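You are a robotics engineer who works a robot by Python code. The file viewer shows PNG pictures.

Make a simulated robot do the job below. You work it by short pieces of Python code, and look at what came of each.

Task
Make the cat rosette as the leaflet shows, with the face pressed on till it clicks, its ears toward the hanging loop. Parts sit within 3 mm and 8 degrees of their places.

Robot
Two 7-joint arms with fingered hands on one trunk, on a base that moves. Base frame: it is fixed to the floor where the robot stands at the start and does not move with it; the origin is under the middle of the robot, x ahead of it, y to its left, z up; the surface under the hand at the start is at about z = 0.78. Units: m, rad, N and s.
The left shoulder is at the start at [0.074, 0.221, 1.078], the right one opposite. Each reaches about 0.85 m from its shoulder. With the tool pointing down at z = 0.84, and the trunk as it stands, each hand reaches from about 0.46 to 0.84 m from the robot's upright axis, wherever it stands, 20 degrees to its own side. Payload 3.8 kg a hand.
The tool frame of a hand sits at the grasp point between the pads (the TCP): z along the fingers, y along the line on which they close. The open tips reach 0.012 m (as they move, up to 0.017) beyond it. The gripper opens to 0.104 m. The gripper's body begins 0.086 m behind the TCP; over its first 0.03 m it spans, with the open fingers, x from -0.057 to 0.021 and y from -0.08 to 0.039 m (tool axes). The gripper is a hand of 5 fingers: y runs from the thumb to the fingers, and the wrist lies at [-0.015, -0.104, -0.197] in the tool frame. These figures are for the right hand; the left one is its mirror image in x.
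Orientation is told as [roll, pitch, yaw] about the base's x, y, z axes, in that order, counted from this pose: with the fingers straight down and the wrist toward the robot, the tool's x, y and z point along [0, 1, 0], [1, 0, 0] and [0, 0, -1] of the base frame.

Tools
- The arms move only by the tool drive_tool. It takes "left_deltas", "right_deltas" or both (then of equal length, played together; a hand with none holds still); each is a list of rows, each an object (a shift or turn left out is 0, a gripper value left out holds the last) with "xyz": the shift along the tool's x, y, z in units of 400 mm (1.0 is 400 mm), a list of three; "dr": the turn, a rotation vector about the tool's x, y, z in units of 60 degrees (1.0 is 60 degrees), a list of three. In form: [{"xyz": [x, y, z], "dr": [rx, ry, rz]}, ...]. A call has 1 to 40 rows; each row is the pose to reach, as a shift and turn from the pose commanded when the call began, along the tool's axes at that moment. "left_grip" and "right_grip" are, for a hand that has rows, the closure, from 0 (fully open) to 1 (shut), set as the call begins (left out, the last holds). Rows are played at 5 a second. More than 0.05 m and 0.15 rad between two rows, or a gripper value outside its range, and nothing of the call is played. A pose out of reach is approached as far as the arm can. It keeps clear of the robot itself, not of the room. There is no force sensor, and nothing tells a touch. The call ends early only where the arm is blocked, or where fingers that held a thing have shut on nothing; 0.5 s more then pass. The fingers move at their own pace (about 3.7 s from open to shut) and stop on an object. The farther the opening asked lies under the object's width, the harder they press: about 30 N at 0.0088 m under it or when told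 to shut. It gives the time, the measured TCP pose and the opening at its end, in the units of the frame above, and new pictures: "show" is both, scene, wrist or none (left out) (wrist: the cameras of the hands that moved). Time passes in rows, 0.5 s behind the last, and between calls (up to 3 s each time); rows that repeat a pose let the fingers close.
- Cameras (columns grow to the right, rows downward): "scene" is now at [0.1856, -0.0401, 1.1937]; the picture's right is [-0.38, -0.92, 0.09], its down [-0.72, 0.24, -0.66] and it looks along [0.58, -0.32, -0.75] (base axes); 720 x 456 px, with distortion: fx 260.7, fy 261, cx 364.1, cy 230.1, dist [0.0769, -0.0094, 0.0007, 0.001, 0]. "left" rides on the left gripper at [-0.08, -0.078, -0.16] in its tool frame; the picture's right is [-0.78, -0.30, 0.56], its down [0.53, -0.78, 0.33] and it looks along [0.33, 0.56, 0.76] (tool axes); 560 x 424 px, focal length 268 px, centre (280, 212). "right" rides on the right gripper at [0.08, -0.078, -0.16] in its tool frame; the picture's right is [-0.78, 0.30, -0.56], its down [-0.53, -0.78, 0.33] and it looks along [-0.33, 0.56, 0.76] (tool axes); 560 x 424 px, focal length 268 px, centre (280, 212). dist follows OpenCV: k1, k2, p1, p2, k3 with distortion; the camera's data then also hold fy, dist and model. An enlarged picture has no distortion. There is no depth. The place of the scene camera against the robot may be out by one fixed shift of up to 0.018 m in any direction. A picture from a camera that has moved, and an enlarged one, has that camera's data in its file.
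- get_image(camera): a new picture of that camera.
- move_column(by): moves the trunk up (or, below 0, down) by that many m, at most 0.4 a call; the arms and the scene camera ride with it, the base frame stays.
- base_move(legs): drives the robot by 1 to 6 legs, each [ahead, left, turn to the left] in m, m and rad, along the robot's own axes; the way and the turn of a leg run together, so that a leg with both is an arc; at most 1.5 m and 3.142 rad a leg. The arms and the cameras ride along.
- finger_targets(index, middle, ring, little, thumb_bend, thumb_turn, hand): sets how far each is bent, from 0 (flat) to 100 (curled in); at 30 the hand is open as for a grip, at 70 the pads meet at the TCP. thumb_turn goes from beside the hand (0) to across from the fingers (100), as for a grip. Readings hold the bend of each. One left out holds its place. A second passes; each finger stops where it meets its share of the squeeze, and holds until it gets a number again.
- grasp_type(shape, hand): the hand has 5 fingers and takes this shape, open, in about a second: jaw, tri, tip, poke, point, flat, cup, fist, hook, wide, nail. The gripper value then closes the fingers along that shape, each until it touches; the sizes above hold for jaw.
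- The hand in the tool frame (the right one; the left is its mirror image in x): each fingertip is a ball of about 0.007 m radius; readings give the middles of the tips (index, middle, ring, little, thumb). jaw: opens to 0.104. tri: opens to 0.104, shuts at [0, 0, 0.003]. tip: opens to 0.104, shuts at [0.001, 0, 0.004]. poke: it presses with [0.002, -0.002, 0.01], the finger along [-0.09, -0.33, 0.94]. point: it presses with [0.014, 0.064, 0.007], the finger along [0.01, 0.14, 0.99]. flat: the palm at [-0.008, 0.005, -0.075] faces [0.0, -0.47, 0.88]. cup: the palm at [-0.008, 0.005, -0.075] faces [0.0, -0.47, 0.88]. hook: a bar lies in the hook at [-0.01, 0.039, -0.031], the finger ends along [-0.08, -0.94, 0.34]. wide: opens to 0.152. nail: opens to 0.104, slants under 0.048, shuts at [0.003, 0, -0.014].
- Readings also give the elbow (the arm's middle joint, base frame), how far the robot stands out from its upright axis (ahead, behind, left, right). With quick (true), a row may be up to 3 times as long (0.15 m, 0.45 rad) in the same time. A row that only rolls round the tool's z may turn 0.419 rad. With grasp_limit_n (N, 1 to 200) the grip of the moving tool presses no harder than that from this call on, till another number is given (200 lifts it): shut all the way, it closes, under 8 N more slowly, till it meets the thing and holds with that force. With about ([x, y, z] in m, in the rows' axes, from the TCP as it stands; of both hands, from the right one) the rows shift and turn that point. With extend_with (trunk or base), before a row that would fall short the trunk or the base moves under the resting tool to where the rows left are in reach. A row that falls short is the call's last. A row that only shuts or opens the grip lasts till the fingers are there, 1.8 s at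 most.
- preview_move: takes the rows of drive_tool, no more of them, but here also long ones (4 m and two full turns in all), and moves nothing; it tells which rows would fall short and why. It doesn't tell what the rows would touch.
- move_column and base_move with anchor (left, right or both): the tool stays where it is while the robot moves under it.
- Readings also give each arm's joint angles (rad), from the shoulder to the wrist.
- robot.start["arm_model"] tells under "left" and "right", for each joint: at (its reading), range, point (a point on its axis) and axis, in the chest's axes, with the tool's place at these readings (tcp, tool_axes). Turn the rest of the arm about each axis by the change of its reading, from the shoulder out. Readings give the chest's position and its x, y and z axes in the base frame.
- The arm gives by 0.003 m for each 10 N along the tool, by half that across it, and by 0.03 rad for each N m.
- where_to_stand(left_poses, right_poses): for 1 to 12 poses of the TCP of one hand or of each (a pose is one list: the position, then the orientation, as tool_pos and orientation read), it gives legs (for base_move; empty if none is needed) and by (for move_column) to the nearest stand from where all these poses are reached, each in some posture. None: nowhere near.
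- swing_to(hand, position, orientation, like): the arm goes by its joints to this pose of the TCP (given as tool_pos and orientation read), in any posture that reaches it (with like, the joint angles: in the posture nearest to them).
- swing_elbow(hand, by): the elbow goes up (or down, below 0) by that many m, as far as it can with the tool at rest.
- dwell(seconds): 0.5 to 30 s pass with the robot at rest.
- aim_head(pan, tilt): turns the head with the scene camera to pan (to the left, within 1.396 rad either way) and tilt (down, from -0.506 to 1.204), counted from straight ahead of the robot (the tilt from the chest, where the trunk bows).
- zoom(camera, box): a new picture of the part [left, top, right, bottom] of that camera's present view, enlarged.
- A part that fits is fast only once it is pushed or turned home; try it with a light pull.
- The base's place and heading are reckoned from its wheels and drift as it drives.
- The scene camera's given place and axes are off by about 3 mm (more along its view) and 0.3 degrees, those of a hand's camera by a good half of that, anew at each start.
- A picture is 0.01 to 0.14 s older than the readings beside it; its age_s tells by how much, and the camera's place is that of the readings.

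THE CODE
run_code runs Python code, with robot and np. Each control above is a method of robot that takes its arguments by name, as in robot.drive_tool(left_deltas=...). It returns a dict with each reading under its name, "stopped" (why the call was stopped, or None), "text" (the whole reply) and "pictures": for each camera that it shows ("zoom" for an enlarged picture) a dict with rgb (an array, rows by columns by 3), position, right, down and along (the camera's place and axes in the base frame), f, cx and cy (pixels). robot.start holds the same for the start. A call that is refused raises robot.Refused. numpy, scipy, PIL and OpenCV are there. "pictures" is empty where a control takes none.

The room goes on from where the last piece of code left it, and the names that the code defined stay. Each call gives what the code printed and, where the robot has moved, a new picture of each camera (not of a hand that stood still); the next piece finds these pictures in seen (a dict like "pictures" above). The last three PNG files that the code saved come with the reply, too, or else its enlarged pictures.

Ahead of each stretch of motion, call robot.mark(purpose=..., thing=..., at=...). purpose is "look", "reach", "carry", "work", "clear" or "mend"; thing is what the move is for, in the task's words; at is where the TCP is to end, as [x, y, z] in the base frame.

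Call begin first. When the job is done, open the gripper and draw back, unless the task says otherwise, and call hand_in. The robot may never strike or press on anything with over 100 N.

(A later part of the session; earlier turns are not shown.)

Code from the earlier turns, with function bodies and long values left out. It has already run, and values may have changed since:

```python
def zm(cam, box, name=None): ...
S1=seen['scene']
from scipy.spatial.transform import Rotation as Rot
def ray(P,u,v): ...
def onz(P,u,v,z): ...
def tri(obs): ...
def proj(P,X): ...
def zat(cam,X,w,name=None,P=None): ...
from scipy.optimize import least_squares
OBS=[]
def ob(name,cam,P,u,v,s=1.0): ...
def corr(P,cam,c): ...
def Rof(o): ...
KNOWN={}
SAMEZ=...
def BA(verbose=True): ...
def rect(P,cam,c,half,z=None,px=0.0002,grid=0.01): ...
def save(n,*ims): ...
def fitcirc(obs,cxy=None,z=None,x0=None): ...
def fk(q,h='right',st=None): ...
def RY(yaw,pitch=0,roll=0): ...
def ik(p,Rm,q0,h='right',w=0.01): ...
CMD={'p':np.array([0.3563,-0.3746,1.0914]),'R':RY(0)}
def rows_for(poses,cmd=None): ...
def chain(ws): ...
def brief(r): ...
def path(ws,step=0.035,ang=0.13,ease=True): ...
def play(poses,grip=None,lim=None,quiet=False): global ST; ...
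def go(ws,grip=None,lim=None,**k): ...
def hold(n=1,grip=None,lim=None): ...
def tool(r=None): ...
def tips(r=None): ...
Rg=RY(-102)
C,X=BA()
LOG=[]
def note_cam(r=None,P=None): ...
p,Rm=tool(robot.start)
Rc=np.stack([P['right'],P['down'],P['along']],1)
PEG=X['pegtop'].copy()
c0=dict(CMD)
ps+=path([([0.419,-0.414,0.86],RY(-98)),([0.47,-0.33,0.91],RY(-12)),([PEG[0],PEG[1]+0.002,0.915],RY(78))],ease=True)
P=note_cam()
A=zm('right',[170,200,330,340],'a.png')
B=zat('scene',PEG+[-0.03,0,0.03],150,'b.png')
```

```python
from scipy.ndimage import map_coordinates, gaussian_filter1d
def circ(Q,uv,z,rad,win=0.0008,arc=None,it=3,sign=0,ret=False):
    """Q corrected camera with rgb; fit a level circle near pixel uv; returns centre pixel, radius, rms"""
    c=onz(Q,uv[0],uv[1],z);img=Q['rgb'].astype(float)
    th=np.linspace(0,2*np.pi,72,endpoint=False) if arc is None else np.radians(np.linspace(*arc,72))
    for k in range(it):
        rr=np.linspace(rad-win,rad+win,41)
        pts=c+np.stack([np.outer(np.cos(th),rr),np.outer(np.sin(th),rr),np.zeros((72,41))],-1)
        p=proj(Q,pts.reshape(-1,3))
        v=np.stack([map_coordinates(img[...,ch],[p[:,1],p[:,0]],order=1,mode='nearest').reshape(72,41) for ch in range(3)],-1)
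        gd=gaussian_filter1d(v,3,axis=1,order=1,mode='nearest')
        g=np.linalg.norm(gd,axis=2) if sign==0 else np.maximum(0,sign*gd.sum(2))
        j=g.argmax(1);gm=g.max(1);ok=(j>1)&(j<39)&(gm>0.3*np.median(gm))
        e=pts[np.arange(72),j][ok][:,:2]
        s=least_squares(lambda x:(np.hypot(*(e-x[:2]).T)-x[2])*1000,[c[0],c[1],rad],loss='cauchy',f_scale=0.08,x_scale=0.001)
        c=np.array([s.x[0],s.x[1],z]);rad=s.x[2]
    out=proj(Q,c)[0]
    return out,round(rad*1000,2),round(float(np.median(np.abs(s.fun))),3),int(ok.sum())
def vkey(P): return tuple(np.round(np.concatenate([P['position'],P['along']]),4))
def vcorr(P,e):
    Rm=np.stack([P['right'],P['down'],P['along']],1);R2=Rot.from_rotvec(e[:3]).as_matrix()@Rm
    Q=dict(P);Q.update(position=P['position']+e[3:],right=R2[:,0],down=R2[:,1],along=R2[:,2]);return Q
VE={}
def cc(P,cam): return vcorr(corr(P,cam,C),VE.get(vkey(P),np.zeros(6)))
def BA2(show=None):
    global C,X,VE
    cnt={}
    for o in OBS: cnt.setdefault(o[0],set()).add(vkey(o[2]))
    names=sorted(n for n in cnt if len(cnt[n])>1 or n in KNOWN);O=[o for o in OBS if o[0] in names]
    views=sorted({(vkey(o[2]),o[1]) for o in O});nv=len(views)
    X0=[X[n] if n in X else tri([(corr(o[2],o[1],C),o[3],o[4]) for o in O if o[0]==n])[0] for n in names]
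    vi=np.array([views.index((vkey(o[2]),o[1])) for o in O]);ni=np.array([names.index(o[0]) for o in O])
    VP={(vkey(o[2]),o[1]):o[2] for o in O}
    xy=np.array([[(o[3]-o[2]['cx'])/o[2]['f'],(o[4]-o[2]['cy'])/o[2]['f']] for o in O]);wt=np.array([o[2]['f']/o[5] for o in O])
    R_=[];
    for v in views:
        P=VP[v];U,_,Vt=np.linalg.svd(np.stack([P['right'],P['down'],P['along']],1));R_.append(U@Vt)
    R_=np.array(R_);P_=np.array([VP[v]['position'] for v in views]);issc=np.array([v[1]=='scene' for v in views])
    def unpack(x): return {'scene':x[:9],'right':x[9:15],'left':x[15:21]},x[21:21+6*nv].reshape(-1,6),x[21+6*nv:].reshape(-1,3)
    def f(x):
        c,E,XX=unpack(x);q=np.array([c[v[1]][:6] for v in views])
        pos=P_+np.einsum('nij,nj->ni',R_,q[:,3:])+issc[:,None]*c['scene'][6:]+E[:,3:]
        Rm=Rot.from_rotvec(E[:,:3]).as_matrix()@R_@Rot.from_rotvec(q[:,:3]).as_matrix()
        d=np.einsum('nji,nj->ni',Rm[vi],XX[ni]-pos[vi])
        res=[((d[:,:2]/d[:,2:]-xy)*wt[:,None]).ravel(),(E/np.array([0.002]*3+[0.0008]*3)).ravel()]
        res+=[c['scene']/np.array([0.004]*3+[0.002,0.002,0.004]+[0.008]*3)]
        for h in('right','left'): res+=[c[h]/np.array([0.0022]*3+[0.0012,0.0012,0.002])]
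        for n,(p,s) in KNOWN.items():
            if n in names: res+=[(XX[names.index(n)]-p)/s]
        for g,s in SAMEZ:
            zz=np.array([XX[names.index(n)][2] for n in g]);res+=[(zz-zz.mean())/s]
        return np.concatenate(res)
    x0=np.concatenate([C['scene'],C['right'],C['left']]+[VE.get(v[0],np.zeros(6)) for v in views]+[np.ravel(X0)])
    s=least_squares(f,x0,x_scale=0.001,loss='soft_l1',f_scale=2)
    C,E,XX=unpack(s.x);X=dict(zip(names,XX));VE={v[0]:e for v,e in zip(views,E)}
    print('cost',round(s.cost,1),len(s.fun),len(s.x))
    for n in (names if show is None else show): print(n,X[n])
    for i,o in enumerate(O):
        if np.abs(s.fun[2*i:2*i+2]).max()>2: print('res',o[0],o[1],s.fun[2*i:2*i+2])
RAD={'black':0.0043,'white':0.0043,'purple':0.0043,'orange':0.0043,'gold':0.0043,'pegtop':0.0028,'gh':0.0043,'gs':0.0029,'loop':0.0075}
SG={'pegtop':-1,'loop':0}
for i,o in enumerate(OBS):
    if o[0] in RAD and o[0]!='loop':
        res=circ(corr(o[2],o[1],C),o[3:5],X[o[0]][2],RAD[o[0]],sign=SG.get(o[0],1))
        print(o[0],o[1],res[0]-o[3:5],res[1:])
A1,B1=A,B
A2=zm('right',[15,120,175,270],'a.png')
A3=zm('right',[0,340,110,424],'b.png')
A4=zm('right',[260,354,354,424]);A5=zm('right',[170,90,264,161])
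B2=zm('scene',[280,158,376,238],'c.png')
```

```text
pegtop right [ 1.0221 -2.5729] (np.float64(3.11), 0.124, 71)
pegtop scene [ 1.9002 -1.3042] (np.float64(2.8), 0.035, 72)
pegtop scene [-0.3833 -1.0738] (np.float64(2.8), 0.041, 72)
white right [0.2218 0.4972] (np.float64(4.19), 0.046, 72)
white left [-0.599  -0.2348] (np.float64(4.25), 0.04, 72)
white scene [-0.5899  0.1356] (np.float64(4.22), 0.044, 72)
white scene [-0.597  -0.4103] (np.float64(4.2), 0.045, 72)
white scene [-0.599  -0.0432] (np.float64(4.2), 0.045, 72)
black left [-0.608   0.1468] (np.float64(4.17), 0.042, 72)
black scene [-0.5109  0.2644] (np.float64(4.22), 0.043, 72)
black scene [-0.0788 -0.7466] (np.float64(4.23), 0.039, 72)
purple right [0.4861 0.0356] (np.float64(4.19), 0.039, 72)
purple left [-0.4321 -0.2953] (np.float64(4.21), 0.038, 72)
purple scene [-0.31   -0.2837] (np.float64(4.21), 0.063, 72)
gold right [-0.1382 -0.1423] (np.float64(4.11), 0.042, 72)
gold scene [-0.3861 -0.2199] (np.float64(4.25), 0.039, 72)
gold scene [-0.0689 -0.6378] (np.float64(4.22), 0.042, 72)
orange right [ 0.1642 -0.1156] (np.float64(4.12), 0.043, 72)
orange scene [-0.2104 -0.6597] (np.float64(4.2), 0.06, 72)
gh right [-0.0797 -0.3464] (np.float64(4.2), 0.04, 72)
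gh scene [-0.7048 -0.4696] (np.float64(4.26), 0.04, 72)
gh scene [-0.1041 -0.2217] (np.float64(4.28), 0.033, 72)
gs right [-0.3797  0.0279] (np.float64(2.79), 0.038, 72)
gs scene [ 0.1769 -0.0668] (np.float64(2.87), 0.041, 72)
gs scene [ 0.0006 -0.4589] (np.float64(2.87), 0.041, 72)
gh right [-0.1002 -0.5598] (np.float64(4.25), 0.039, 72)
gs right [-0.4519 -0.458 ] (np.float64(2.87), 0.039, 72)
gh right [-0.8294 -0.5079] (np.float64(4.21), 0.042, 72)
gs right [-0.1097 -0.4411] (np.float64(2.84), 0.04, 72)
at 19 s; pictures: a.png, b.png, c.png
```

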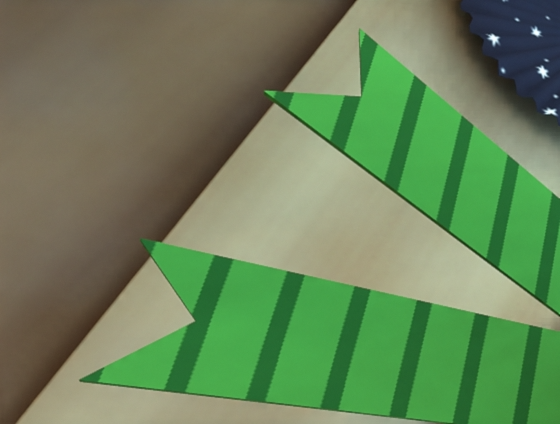

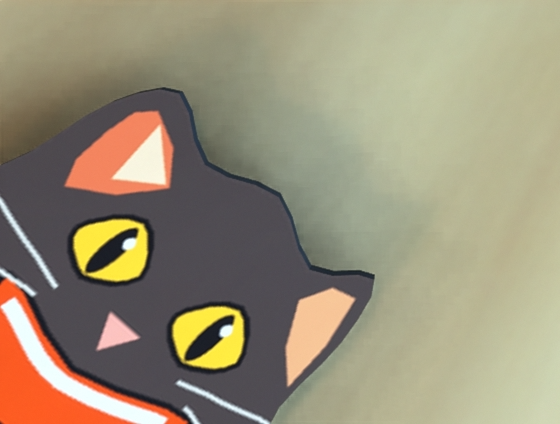

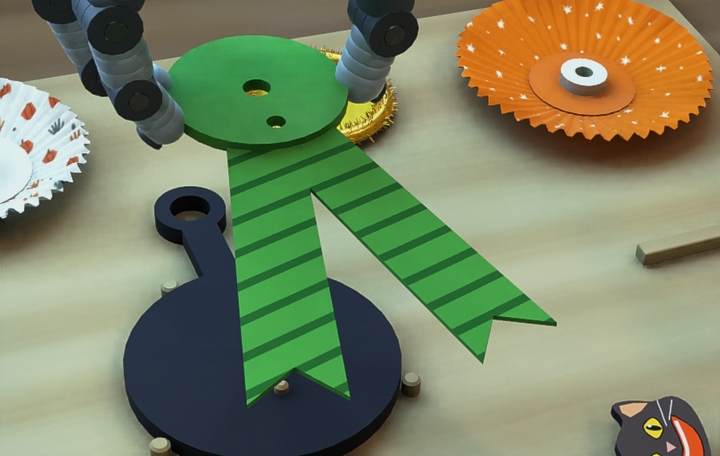

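```python
def hubc(P,cam,uv,z):
    Q=cc(P,cam);a=circ(Q,uv,z,0.0042,sign=1,win=0.0012);a=circ(Q,a[0],z,a[1]/1000,sign=1,win=0.0007);return a
for i,o in enumerate(OBS):
    if o[0] in RAD and o[0]!='loop':
        uv=o[3:5]
        if o[0]=='pegtop' and o[1]=='right': uv=(277.7,171.0); OBS[i]=(o[0],o[1],o[2],*uv,0.6);continue
        res=circ(corr(o[2],o[1],C),uv,X[o[0]][2],RAD[o[0]],sign=SG.get(o[0],1))
        OBS[i]=(o[0],o[1],o[2],*res[0],0.5)
def autohub(n,cam,P,search=22,add=True):
    Q=cc(P,cam);uv=proj(Q,X[n])[0]
    th=np.linspace(0,2*np.pi,24,endpoint=False);ring=lambda r:proj(Q,X[n]+r*np.stack([np.cos(th),np.sin(th),0*th],1))
    g=Q['rgb'].min(2).astype(float);best=None
    ri,rw,rw2=ring(0.003),ring(0.0055),ring(0.0095)
    for du in range(-search,search+1):
        for dv in range(-search,search+1):
            sm=lambda p:map_coordinates(g,[p[:,1]+dv,p[:,0]+du],order=1).mean()
            s=sm(rw)+sm(rw2)-2*sm(ri)
            if best is None or s>best[0]: best=(s,du,dv)
    a=hubc(P,cam,uv+best[1:],X[n][2]);print(n,cam,'off',a[0]-uv,a[1:],round(best[0]))
    if add: ob(n,cam,P,*a[0],0.5)
    return a[0]
autohub('gold','right',A4);autohub('black','right',A5);autohub('orange','scene',B2);autohub('white','scene',B1)
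a=circ(cc(A1,'right'),(213,244.5),X['pegtop'][2],0.0028,sign=-1,win=0.0005);print(a);ob('pegtop','right',A1,*a[0],0.5)
for a in [('pin','right',A1,117,241),('p3','right',A1,24.5,378),('nose','right',A3,116,333.5,2),('eye1','right',A3,111,249.5,2),('eye2','right',A3,209,338.5,2),
  ('p3','scene',B2,412,378),('p5','scene',B2,170,286),('p1','scene',B1,241,373),('p2','scene',B1,373.5,389.5),('loop','scene',B2,190,207.5),
  ('T1','right',A2,78,380,2),('T2','right',A2,141,238,2),('T3','right',A2,263.5,90,2),('T4','right',A2,359.5,27,2),
  ('T1','scene',B2,557.5,323,2),('T2','scene',B2,483,361,2),('T3','scene',B2,350,397,2),('T4','scene',B2,247,404,2)]: ob(*a)
for n,rad,ua,ub in(('GH',0.00425,(342.5,202),(257,87)),('GS',0.00285,(277.5,172),(276.5,122))):
    a=circ(cc(A1,'right'),ua,0.914,rad,win=0.0005);b=circ(cc(B2,'scene'),ub,0.914,rad,win=0.0005);print(a,b)
    ob(n,'right',A1,*a[0],0.6);ob(n,'scene',B2,*b[0],0.6)
BA2();print(C)
for k,v in VE.items(): print(k[:3],v)
```

```text
gold right off [11.2498  1.1852] (np.float64(4.24), 0.032, 72) 375
black right off [9.6404 9.5883] (np.float64(4.19), 0.036, 72) 334
orange scene off [-0.0053 -0.0488] (np.float64(4.14), 0.074, 72) 321
white scene off [-0.193  -0.2658] (np.float64(4.22), 0.069, 72) 331
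(array([212.3752, 243.7957]), np.float64(2.61), 0.037, 46)
(array([342.5074, 201.4762]), np.float64(4.31), 0.027, 72) (array([256.3856,  86.9468]), np.float64(4.31), 0.078, 70)
(array([277.8197, 171.2185]), np.float64(2.92), 0.025, 72) (array([275.7093, 121.1368]), np.float64(2.9), 0.045, 72)
cost 19.3 307 174
GH [ 0.5431 -0.2237  0.914 ]
GS [ 0.5253 -0.2215  0.9137]
T1 [ 0.4155 -0.2528  0.91  ]
T2 [ 0.4125 -0.2267  0.9095]
T3 [ 0.4168 -0.1892  0.9091]
T4 [ 0.4263 -0.165   0.9091]
black [ 0.5008 -0.0222  0.7971]
corner [ 0.3567 -0.4839  0.7874]
eye1 [ 0.4301 -0.3211  0.8001]
eye2 [ 0.4451 -0.3304  0.8001]
gh [ 0.4181 -0.4184  0.7992]
gold [ 0.6826 -0.3157  0.7974]
gs [ 0.436  -0.4205  0.7992]
ix0 [ 0.4149 -0.3685  1.0879]
loop [ 0.6317 -0.2345  0.797 ]
nose [ 0.4348 -0.3301  0.8001]
orange [ 0.6484 -0.4376  0.7971]
p1 [ 0.5215 -0.1741  0.7953]
p2 [ 0.4891 -0.2174  0.7952]
p3 [ 0.5104 -0.2672  0.7953]
p4 [ 0.5904 -0.2501  0.7953]
p5 [ 0.5948 -0.2094  0.7952]
pegtop [ 0.5426 -0.2238  0.8405]
pin [ 0.5251 -0.2218  0.7997]
purple [ 0.6808 -0.0339  0.7973]
t1 [ 0.5455 -0.3891  0.7966]
t2 [ 0.5487 -0.4153  0.7966]
t3 [ 0.5442 -0.4524  0.7966]
t4 [ 0.5347 -0.477   0.7966]
th0 [ 0.2976 -0.3739  1.0894]
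white [ 0.6972 -0.1665  0.7973]
{'scene': array([-0.0017, -0.0033, -0.0007,  0.003 ,  0.0004,  0.0011,  0.0053,
        0.0028, -0.0073]), 'right': array([ 0.0002,  0.0021, -0.0004,  0.0007, -0.0001, -0.0001]), 'left': array([ 0.0005, -0.001 ,  0.0009, -0.0007,  0.0001,  0.0018])}
(np.float64(0.1778), np.float64(-0.0581), np.float64(1.198)) [-0.0003  0.0003 -0.0002 -0.      0.0004 -0.    ]
(np.float64(0.1778), np.float64(-0.058), np.float64(1.1978)) [ 0.0006 -0.0003 -0.     -0.0004 -0.0003  0.    ]
(np.float64(0.1932), np.float64(0.0357), np.float64(1.2019)) [ 0.0001  0.0002  0.0009  0.0005 -0.0001 -0.0001]
(np.float64(0.2798), np.float64(-0.2943), np.float64(1.2524)) [-0.0014 -0.0004  0.0016  0.     -0.0005  0.    ]
(np.float64(0.28), np.float64(-0.294), np.float64(1.2524)) [-0.0006 -0.0001 -0.0006  0.0001 -0.0002 -0.    ]
(np.float64(0.449), np.float64(-0.2796), np.float64(1.0759)) [ 0.0004  0.0005  0.0008 -0.0006  0.0001  0.0003]
(np.float64(0.501), np.float64(-0.0072), np.float64(1.2074)) [ 0.0005 -0.0001 -0.0007  0.0001  0.0002 -0.0001]
(np.float64(0.5012), np.float64(-0.0069), np.float64(1.2071)) [ 0.0004 -0.0004  0.0002  0.0001  0.0001  0.    ]
(np.float64(0.5124), np.float64(-0.3578), np.float64(0.9608)) [-0.0002  0.0003  0.     -0.0002 -0.0002  0.0002]
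(np.float64(0.5136), np.float64(-0.3604), np.float64(1.009)) [ 0.0002 -0.0003 -0.0021  0.      0.0002 -0.0003]
at 19 s; pictures: none, as the robot has not moved
```

```python
r=go([(CMD['p']+[-0.0005,-0.0001,-0.067],CMD['R'])],step=0.02)
P=note_cam()
A1=zm('right',[170,200,330,340],'a.png')
B2=zm('scene',[270,175,390,258],'b.png')
A5=zat('right',X['black'],94,None,P);A4=zat('right',X['gold'],94,'c.png',P)
```

```text
t 19.7 stop None pos [0.5409, -0.2243, 0.8464] ori [-0.17  0.23 77.75] w 0.0477 bend [53.0, 54.0, 100.0, 100.0, 52.0, 100.0]
 tips [[0.0092, 0.0288, 0.0036], [-0.0089, 0.0292, 0.0036], [-0.0254, -0.0042, -0.0651], [-0.0367, -0.0061, -0.0699], [0.0002, -0.0346, 0.0037]] 
 q [-0.843, 2.18, 0.792, 1.607, 2.492, -0.878, -1.203] elbow [0.2456, -0.4483, 1.1513] chest [0.0351, -0.0009, 1.0865] base [0.0008, 0.0023, -0.004] cmd [ 0.5412 -0.2224  0.848 ]
cam in tool [ 0.0788 -0.0779 -0.1596] [-0.6749  0.6734  2.5069]  in cmd [ 0.0796 -0.0789 -0.1581] [-0.6792  0.6664  2.5101]
at 20 s; pictures: scene, right, a.png, b.png, c.png
```

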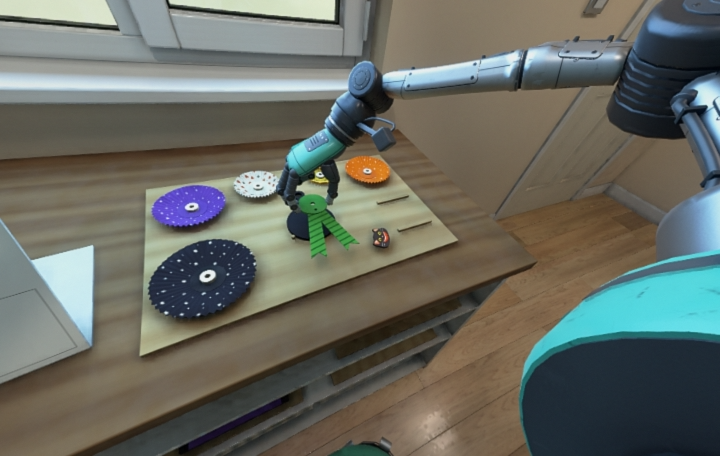

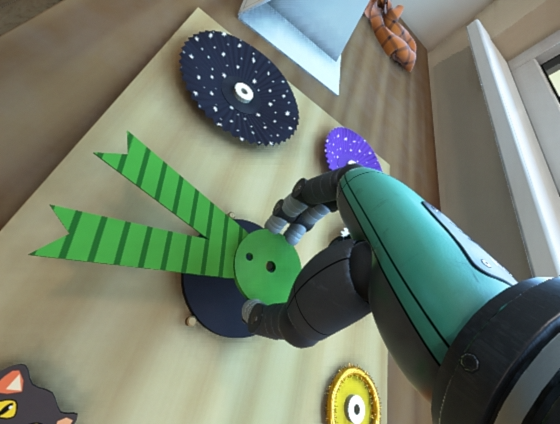

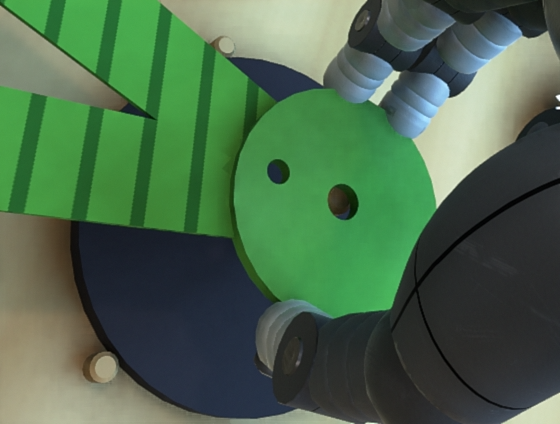

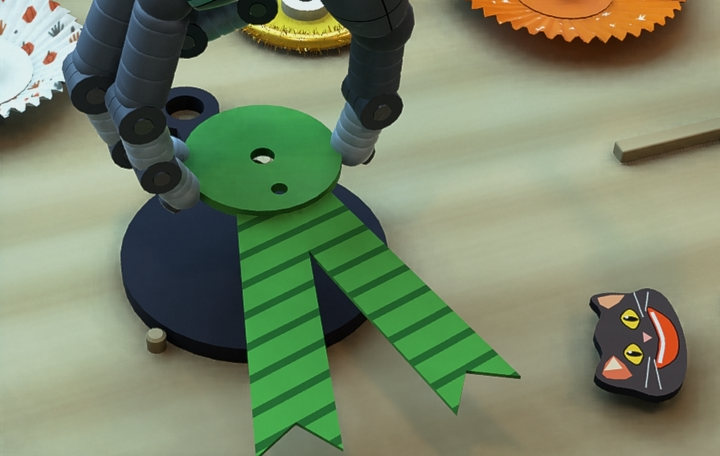

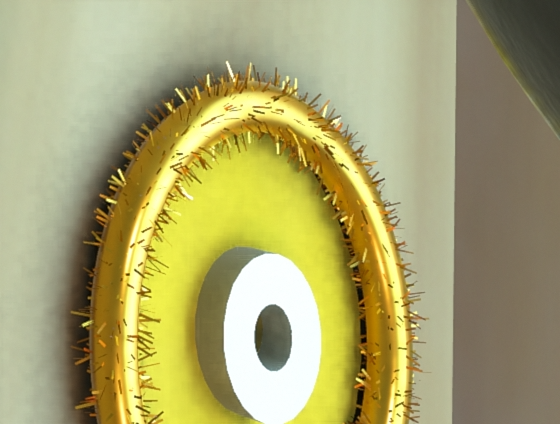

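```python
autohub('gold','right',A4);autohub('black','right',A5)
for a in [('p1','right',A1,224,45.5),('p3','right',A1,103,366.5),('p1','scene',B2,155.5,333.5),('nose','scene',B2,646.5,337.5)]: ob(*a)
for n,rad,ua,ub in(('GH2',0.00425,(342.5,202),(262,155)),('GS2',0.00285,(277.5,172),(279,188))):
    a=circ(cc(A1,'right'),ua,0.846,rad,win=0.0005);b=circ(cc(B2,'scene'),ub,0.846,rad,win=0.0005);print(a,b)
    ob(n,'right',A1,*a[0],0.6);ob(n,'scene',B2,*b[0],0.6)
BA2(['GH2','GS2','pegtop','pin']);print(VE[vkey(A1)],vkey(B2))
```

```text
gold right off [ 1.4843 10.3981] (np.float64(4.24), 0.024, 72) 362
black right off [ 1.9526 10.743 ] (np.float64(4.22), 0.035, 72) 325
(array([342.7332, 201.3946]), np.float64(4.22), 0.026, 72) (array([262.1016, 155.489 ]), np.float64(4.35), 0.053, 72)
(array([278.0469, 171.1196]), np.float64(2.85), 0.027, 72) (array([278.9822, 188.2359]), np.float64(2.89), 0.046, 72)
cost 21.4 339 192
GH2 [ 0.5418 -0.2264  0.844 ]
GS2 [ 0.5238 -0.2242  0.8438]
pegtop [ 0.5429 -0.224   0.8402]
pin [ 0.5254 -0.222   0.7994]
[ 0.0009  0.0005  0.0008 -0.0004  0.0005  0.0004] (np.float64(0.1779), np.float64(-0.058), np.float64(1.198), np.float64(0.5247), np.float64(-0.4604), np.float64(-0.716))
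at 20 s; pictures: none, as the robot has not moved
```

```python
r=go([(CMD['p']+[0.0011,0.0024,0.001],CMD['R'])])
def meas_green(tag,z):
    global A1,B2
    P=note_cam()
    A1=zm('right',[170,200,330,340],'a.png');B2=zm('scene',[270,175,390,258],'b.png')
    autohub('gold','right',zat('right',X['gold'],94,None,P));autohub('black','right',zat('right',X['black'],94,None,P))
    S=robot.get_image(camera='scene')['pictures']['scene']
    for n in('orange','black','purple'): autohub(n,'scene',zat('scene',X[n],120,None,S),search=8)
    for n,rad,ua in(('GH',0.00425,(342.5,202)),('GS',0.00285,(277.5,172))):
        a=circ(cc(A1,'right'),ua,z,rad,win=0.0006)
        ub=proj(cc(B2,'scene'),onz(cc(A1,'right'),*a[0],z))[0]
        b=circ(cc(B2,'scene'),ub,z,rad,win=0.0015);b=circ(cc(B2,'scene'),b[0],z,rad,win=0.0005);print(a,b)
        ob(n+tag,'right',A1,*a[0],0.6);ob(n+tag,'scene',B2,*b[0],0.6)
    BA2(['GH'+tag,'GS'+tag,'pegtop','pin'])
meas_green('3',0.8455)
```

```text
t 20.2 stop None pos [0.5429, -0.2213, 0.8484] ori [-0.17  0.23 77.75] w 0.0477 bend [53.0, 54.0, 100.0, 100.0, 52.0, 100.0]
 tips [[0.0092, 0.0288, 0.0036], [-0.0089, 0.0292, 0.0036], [-0.0254, -0.0042, -0.0651], [-0.0367, -0.0061, -0.0699], [0.0002, -0.0346, 0.0037]] 
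 q [-0.841, 2.187, 0.794, 1.607, 2.494, -0.874, -1.196] elbow [0.2465, -0.4476, 1.1519] chest [0.0351, -0.0008, 1.0865] base [0.0008, 0.0023, -0.004] cmd [ 0.5423 -0.22    0.849 ]
cam in tool [ 0.08   -0.0768 -0.1601] [-0.6753  0.6746  2.5081]  in cmd [ 0.08   -0.077  -0.1596] [-0.6796  0.6675  2.5113]
gold right off [6.1687 0.5516] (np.float64(4.28), 0.035, 72) 331
black right off [ 7.0734 -1.0953] (np.float64(4.24), 0.035, 72) 322
orange scene off [-0.7453 -0.3655] (np.float64(4.16), 0.07, 72) 311
black scene off [-0.8407  0.2547] (np.float64(4.25), 0.034, 72) 340
purple scene off [-0.4983  0.6628] (np.float64(4.23), 0.036, 72) 317
(array([342.7517, 201.3813]), np.float64(4.3), 0.029, 72) (array([252.2042, 153.6141]), np.float64(4.32), 0.083, 72)
(array([278.0477, 171.1217]), np.float64(2.91), 0.03, 72) (array([268.927 , 186.6715]), np.float64(2.93), 0.053, 72)
cost 22.3 369 210
GH3 [ 0.5425 -0.2231  0.846 ]
GS3 [ 0.5246 -0.2209  0.8457]
pegtop [ 0.543  -0.2239  0.8403]
pin [ 0.5255 -0.2219  0.7995]
at 20 s; pictures: scene, right, a.png, b.png
```

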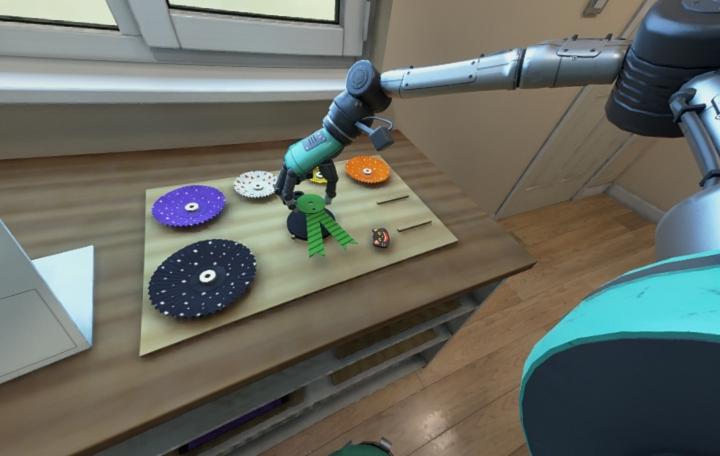

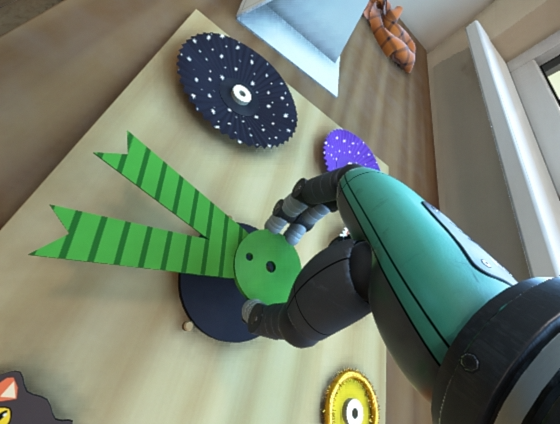

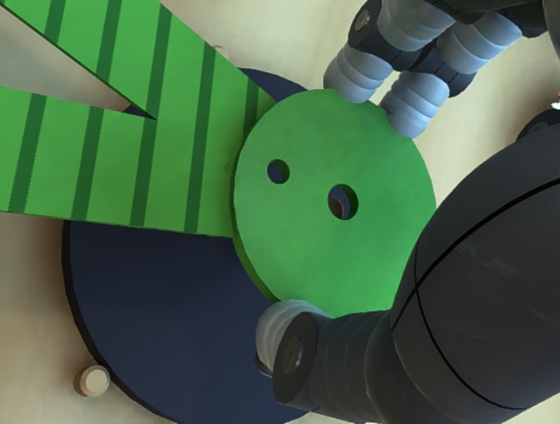

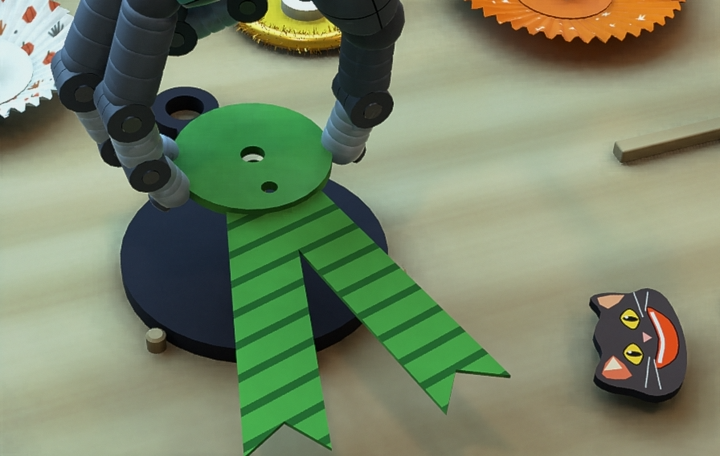

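```python
p=CMD['p']+[0.0005,-0.0003,0]
r=play([(p+[0,0,-d],CMD['R']) for d in (0.0015,0.003,0.005,0.007)])
A1=zm('right',[170,200,330,340],'a.png');B2=zm('scene',[270,175,390,258],'b.png')
```

```text
t 21.2 stop None pos [0.5437, -0.2194, 0.8437] ori [-0.17  0.23 77.75] w 0.0477 bend [54.0, 54.0, 100.0, 100.0, 52.0, 100.0]
 tips [[0.0094, 0.028, 0.0045], [-0.0089, 0.0292, 0.0036], [-0.0254, -0.0042, -0.0651], [-0.0367, -0.0061, -0.0699], [0.0002, -0.0346, 0.0037]] 
 q [-0.855, 2.194, 0.798, 1.6, 2.496, -0.869, -1.203] elbow [0.2488, -0.4458, 1.1467] chest [0.0346, -0.0009, 1.0866] base [0.0008, 0.0023, -0.004] cmd [ 0.5428 -0.2203  0.842 ]
at 21 s; pictures: scene, right, a.png, b.png
```

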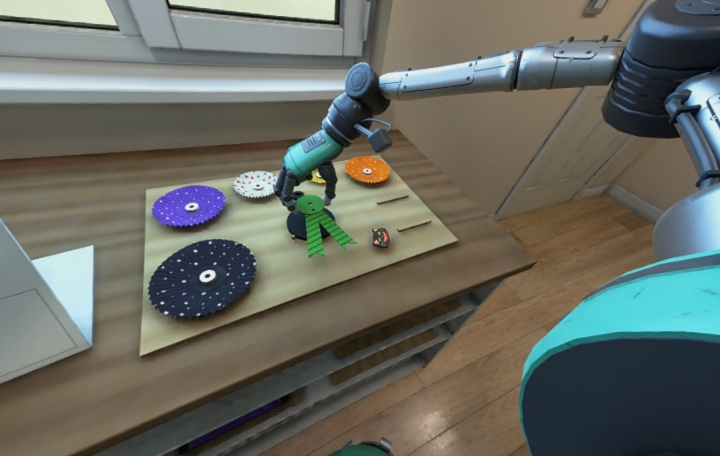

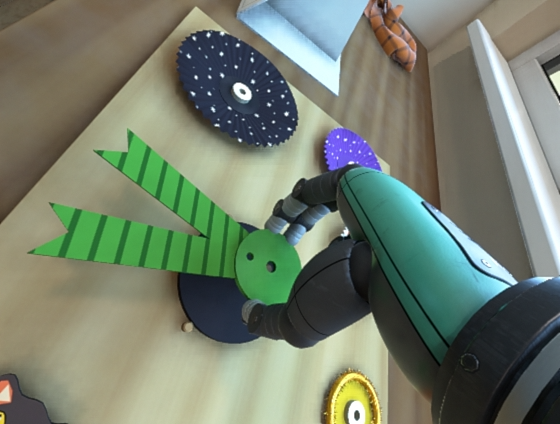

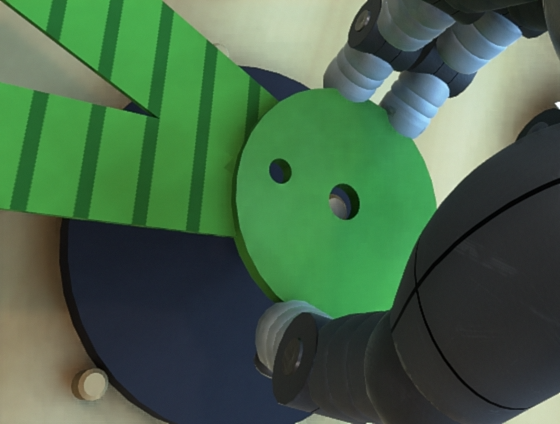

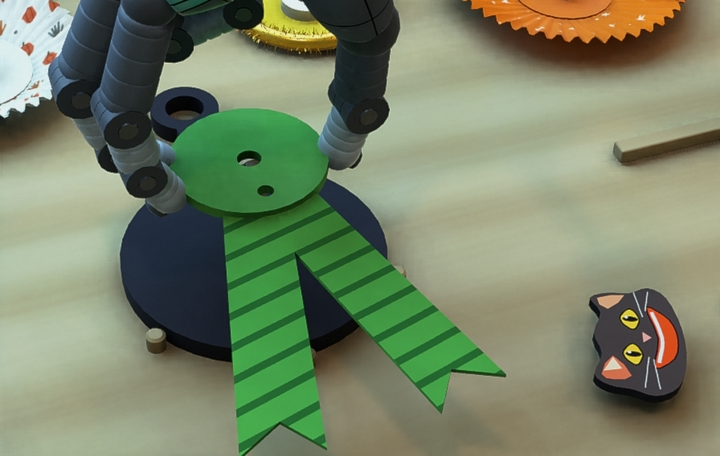

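```python
meas_green('4',0.843)
print(CMD['p'])
```

```text
cam in tool [ 0.0801 -0.0787 -0.1611] [-0.6735  0.6734  2.5072]  in cmd [ 0.0803 -0.0767 -0.1629] [-0.6779  0.6664  2.5104]
gold right off [-2.5397  5.2095] (np.float64(4.26), 0.034, 72) 306
black right off [-4.1721  1.4113] (np.float64(4.22), 0.034, 72) 319
orange scene off [ 0.1231 -0.3183] (np.float64(4.15), 0.072, 72) 314
black scene off [0.3498 0.1459] (np.float64(4.26), 0.035, 72) 339
purple scene off [0.2267 0.1783] (np.float64(4.23), 0.039, 72) 320
(array([344.0157, 201.285 ]), np.float64(4.28), 0.03, 67) (array([248.664 , 157.9963]), np.float64(4.27), 0.055, 70)
(array([279.9216, 170.5935]), np.float64(2.88), 0.03, 72) (array([265.1664, 190.2213]), np.float64(2.9), 0.051, 72)
cost 22.7 399 228
GH4 [ 0.5436 -0.2225  0.8434]
GS4 [ 0.5258 -0.2202  0.8434]
pegtop [ 0.5429 -0.224   0.8403]
pin [ 0.5254 -0.222   0.7995]
[ 0.5428 -0.2203  0.842 ]
at 21 s; pictures: a.png, b.png
```

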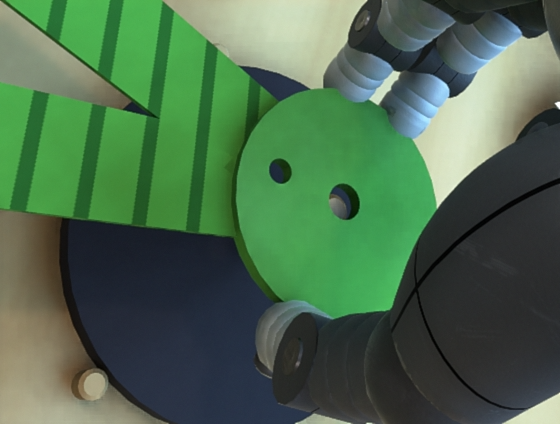

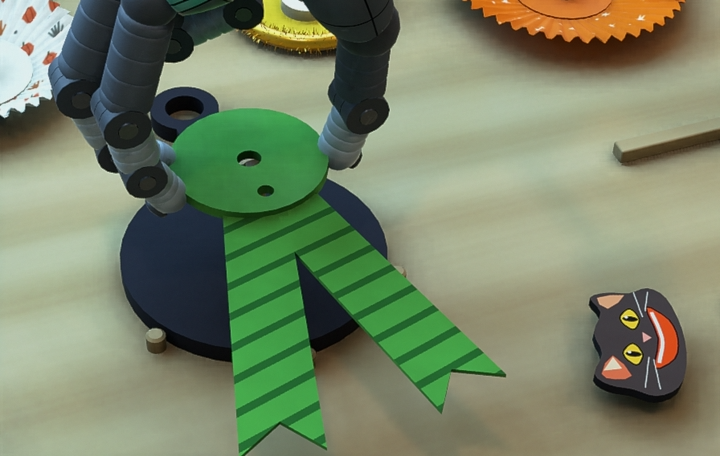

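```python
Rg2=CMD['R']
r=play([([0.5423,-0.2214,0.8445],Rg2),([0.5421,-0.2219,0.8445],Rg2),([0.5421,-0.2219,0.842],Rg2),([0.5421,-0.2219,0.840],Rg2)])
A1=zm('right',[170,200,330,340],'a.png');B2=zm('scene',[270,175,390,258],'b.png')
```

```text
t 22.5 stop None pos [0.542, -0.2221, 0.8401] ori [-0.17  0.23 77.75] w 0.0476 bend [54.0, 54.0, 100.0, 100.0, 52.0, 100.0]
 tips [[0.0094, 0.028, 0.0045], [-0.0089, 0.0292, 0.0036], [-0.0254, -0.0042, -0.0651], [-0.0367, -0.0061, -0.0699], [0.0002, -0.0346, 0.0037]] 
 q [-0.859, 2.187, 0.796, 1.602, 2.494, -0.867, -1.208] elbow [0.2498, -0.4488, 1.1459] chest [0.035, -0.0009, 1.0865] base [0.0008, 0.0023, -0.004] cmd [ 0.5421 -0.2219  0.84  ]
at 22 s; pictures: scene, right, a.png, b.png
```

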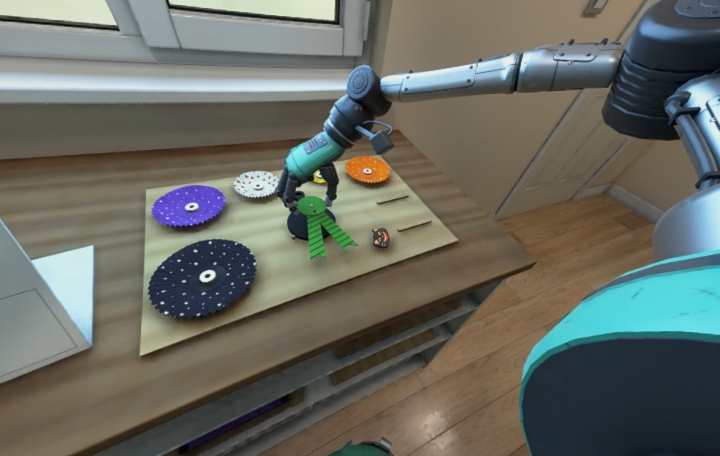

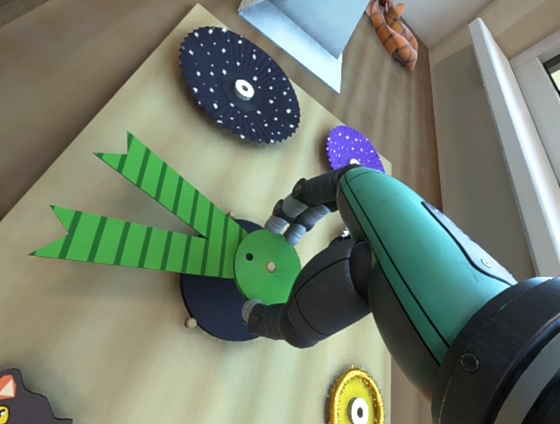

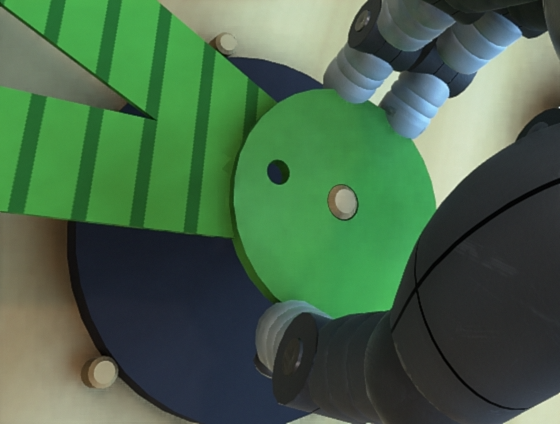

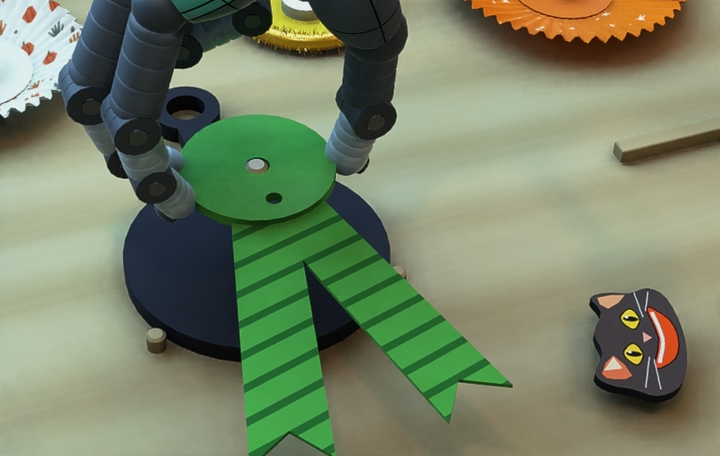

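```python
r=go([([0.5421,-0.2215,0.8083],Rg2)],step=0.005)
A1=zm('right',[170,200,330,340],'a.png');B2=zm('scene',[270,185,390,268],'b.png')
```

```text
t 24.4 stop None pos [0.5424, -0.2213, 0.809] ori [-0.17  0.23 77.75] w 0.0465 bend [54.0, 54.0, 100.0, 100.0, 50.0, 100.0]
 tips [[0.0082, 0.0283, 0.0047], [-0.0089, 0.0292, 0.0036], [-0.0254, -0.0042, -0.0651], [-0.0367, -0.0061, -0.0699], [0.0017, -0.0353, 0.0023]] 
 q [-0.935, 2.199, 0.801, 1.588, 2.496, -0.812, -1.25] elbow [0.2536, -0.4478, 1.1333] chest [0.0351, -0.0009, 1.0865] base [0.0008, 0.0023, -0.004] cmd [ 0.5421 -0.2215  0.8083]
at 24 s; pictures: scene, right, a.png, b.png
```

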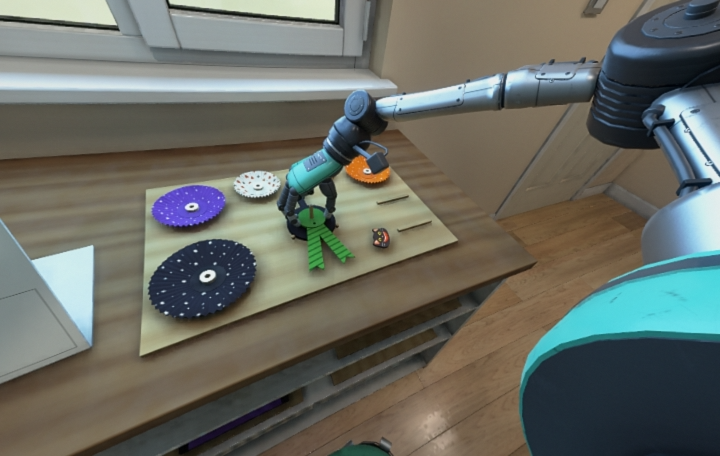

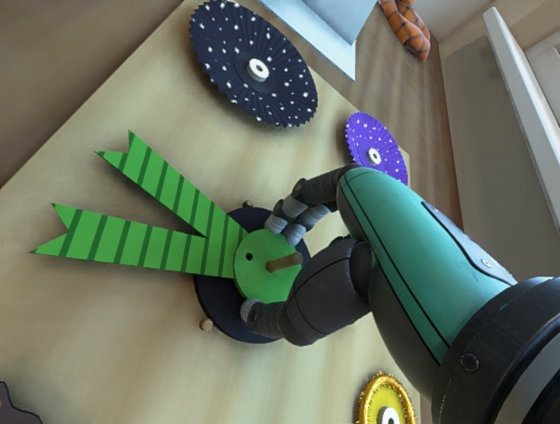

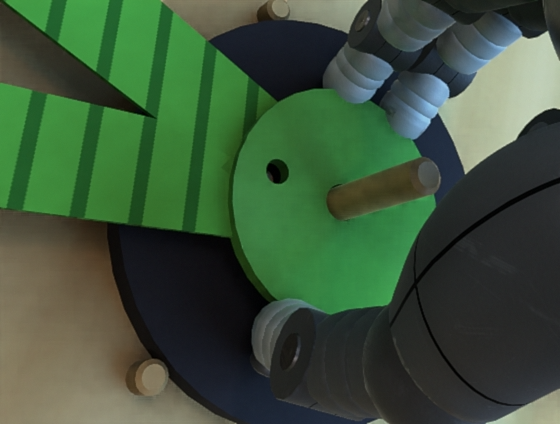

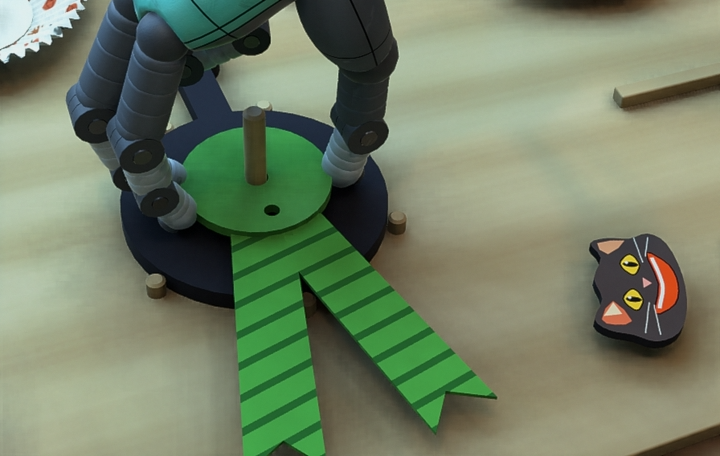

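```python
robot.mark(purpose="clear",thing="green ribbon tails",at=[0.5421,-0.2215,0.81])
r=play([([0.5421,-0.2215,0.8092],Rg2),([0.5421,-0.2215,0.8096],Rg2),([0.5421,-0.2215,0.810],Rg2)],grip=0.40)
A1=zm('right',[170,200,330,340],'a.png');B2=zm('scene',[270,185,390,268],'b.png')
```

```text
t 25.9 stop None pos [0.5421, -0.2207, 0.809] ori [-0.06  0.23 77.75] w 0.0634 bend [46.0, 46.0, 96.0, 96.0, 45.0, 99.0]
 tips [[0.0086, 0.038, 0.0036], [-0.0084, 0.0388, 0.0042], [-0.0254, -0.0073, -0.057], [-0.0365, -0.0075, -0.0615], [-0.0001, -0.0398, 0.0034]] 
 q [-0.932, 2.197, 0.801, 1.587, 2.496, -0.817, -1.248] elbow [0.2556, -0.4443, 1.1357] chest [0.035, -0.0009, 1.0865] base [0.0008, 0.0023, -0.004] cmd [ 0.5421 -0.2215  0.81  ]
at 26 s; pictures: scene, right, a.png, b.png
```

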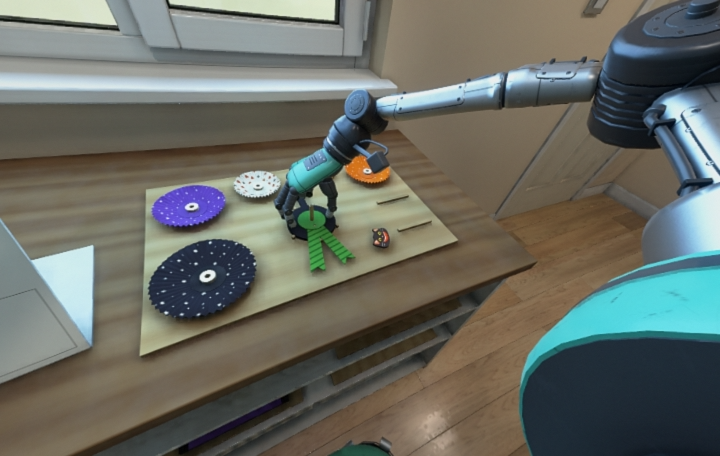

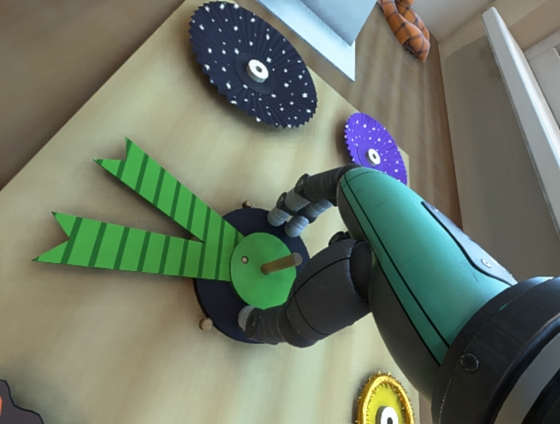

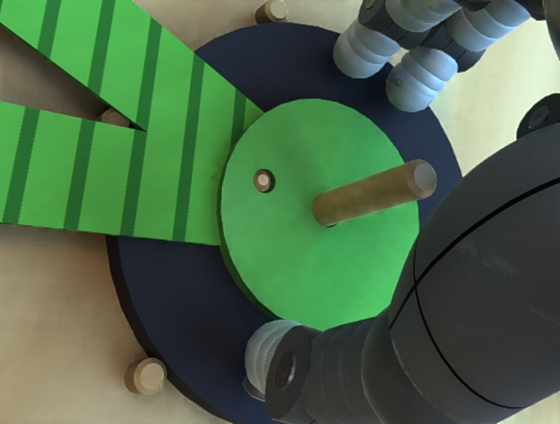

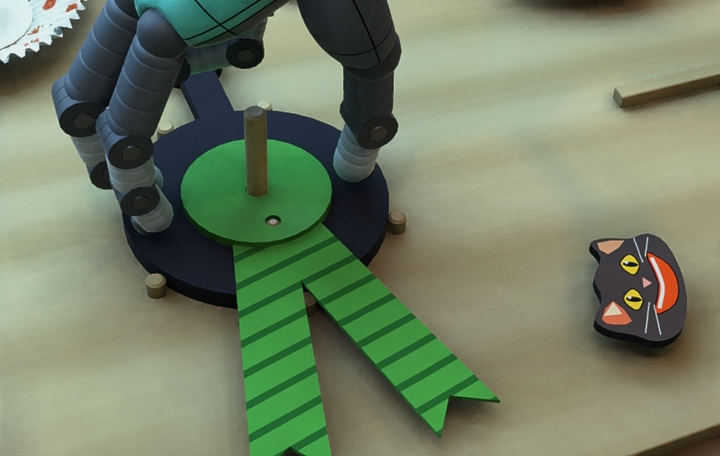

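```python
print('leaflet corner',onz(cc(S1,'scene'),389,286,0.78),onz(cc(S1,'scene'),413,219,0.78))
hb=X['black'].copy()
robot.mark(purpose="clear",thing="green ribbon tails",at=[0.541,-0.219,0.865])
r=go([([0.5415,-0.219,0.865],Rg2)],step=0.03)
robot.mark(purpose="reach",thing="black fan",at=[float(hb[0]),float(hb[1]),0.802])
Rb=RY(70)
r=go([([hb[0]+0.005,hb[1]-0.03,0.862],Rb),([hb[0],hb[1],0.825],Rb),([hb[0],hb[1],0.814],Rb)],grip=0.72)
P=note_cam()
A=zm('right',[200,200,340,330],'a.png');B=zat('scene',hb,130,'b.png')
print(tips(),proj(cc(A,'right'),hb))
```

```text
leaflet corner [0.469  0.1179 0.78  ] [0.6641 0.1147 0.78  ]
t 26.9 stop None pos [0.5409, -0.2197, 0.8643] ori [ 0.17 -0.11 78.21] w 0.0634 bend [46.0, 46.0, 95.0, 96.0, 45.0, 99.0]
 tips [[0.0086, 0.038, 0.0036], [-0.0084, 0.0388, 0.0042], [-0.025, -0.0066, -0.0556], [-0.0365, -0.0075, -0.0615], [-0.0001, -0.0398, 0.0034]] 
 q [-0.805, 2.187, 0.789, 1.613, 2.508, -0.904, -1.187] elbow [0.2438, -0.4483, 1.1557] chest [0.0351, -0.001, 1.0875] base [0.0008, 0.0023, -0.004] cmd [ 0.5415 -0.219   0.865 ]
t 28.8 stop None pos [0.5013, -0.022, 0.8153] ori [ 0.11  0.   69.96] w 0.0284 bend [58.0, 59.0, 95.0, 96.0, 59.0, 100.0]
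 tips [[0.0088, 0.0207, 0.0045], [-0.009, 0.0224, 0.0047], [-0.0252, -0.0071, -0.0545], [-0.0365, -0.0075, -0.0615], [-0.0003, -0.0226, 0.0026]] 
 q [-0.93, 2.546, 0.881, 1.845, 2.042, -0.438, -0.33] elbow [0.3133, -0.3659, 1.1629] chest [0.0344, -0.0008, 1.0874] base [0.0008, 0.0022, -0.004] cmd [ 0.5012 -0.0223  0.814 ]
cam in tool [ 0.0803 -0.0784 -0.1601] [-0.6752  0.675   2.5044]  in cmd [ 0.0801 -0.078  -0.1616] [-0.6731  0.6756  2.5061]
[[ 0.5001  0.0005  0.8108]
 [ 0.5174 -0.004   0.8106]
 [ 0.5226 -0.0373  0.8697]
 [ 0.5331 -0.0416  0.8767]
 [ 0.4938 -0.0433  0.8127]] [[247.4098 220.3076]]
at 29 s; pictures: scene, right, a.png, b.png
```

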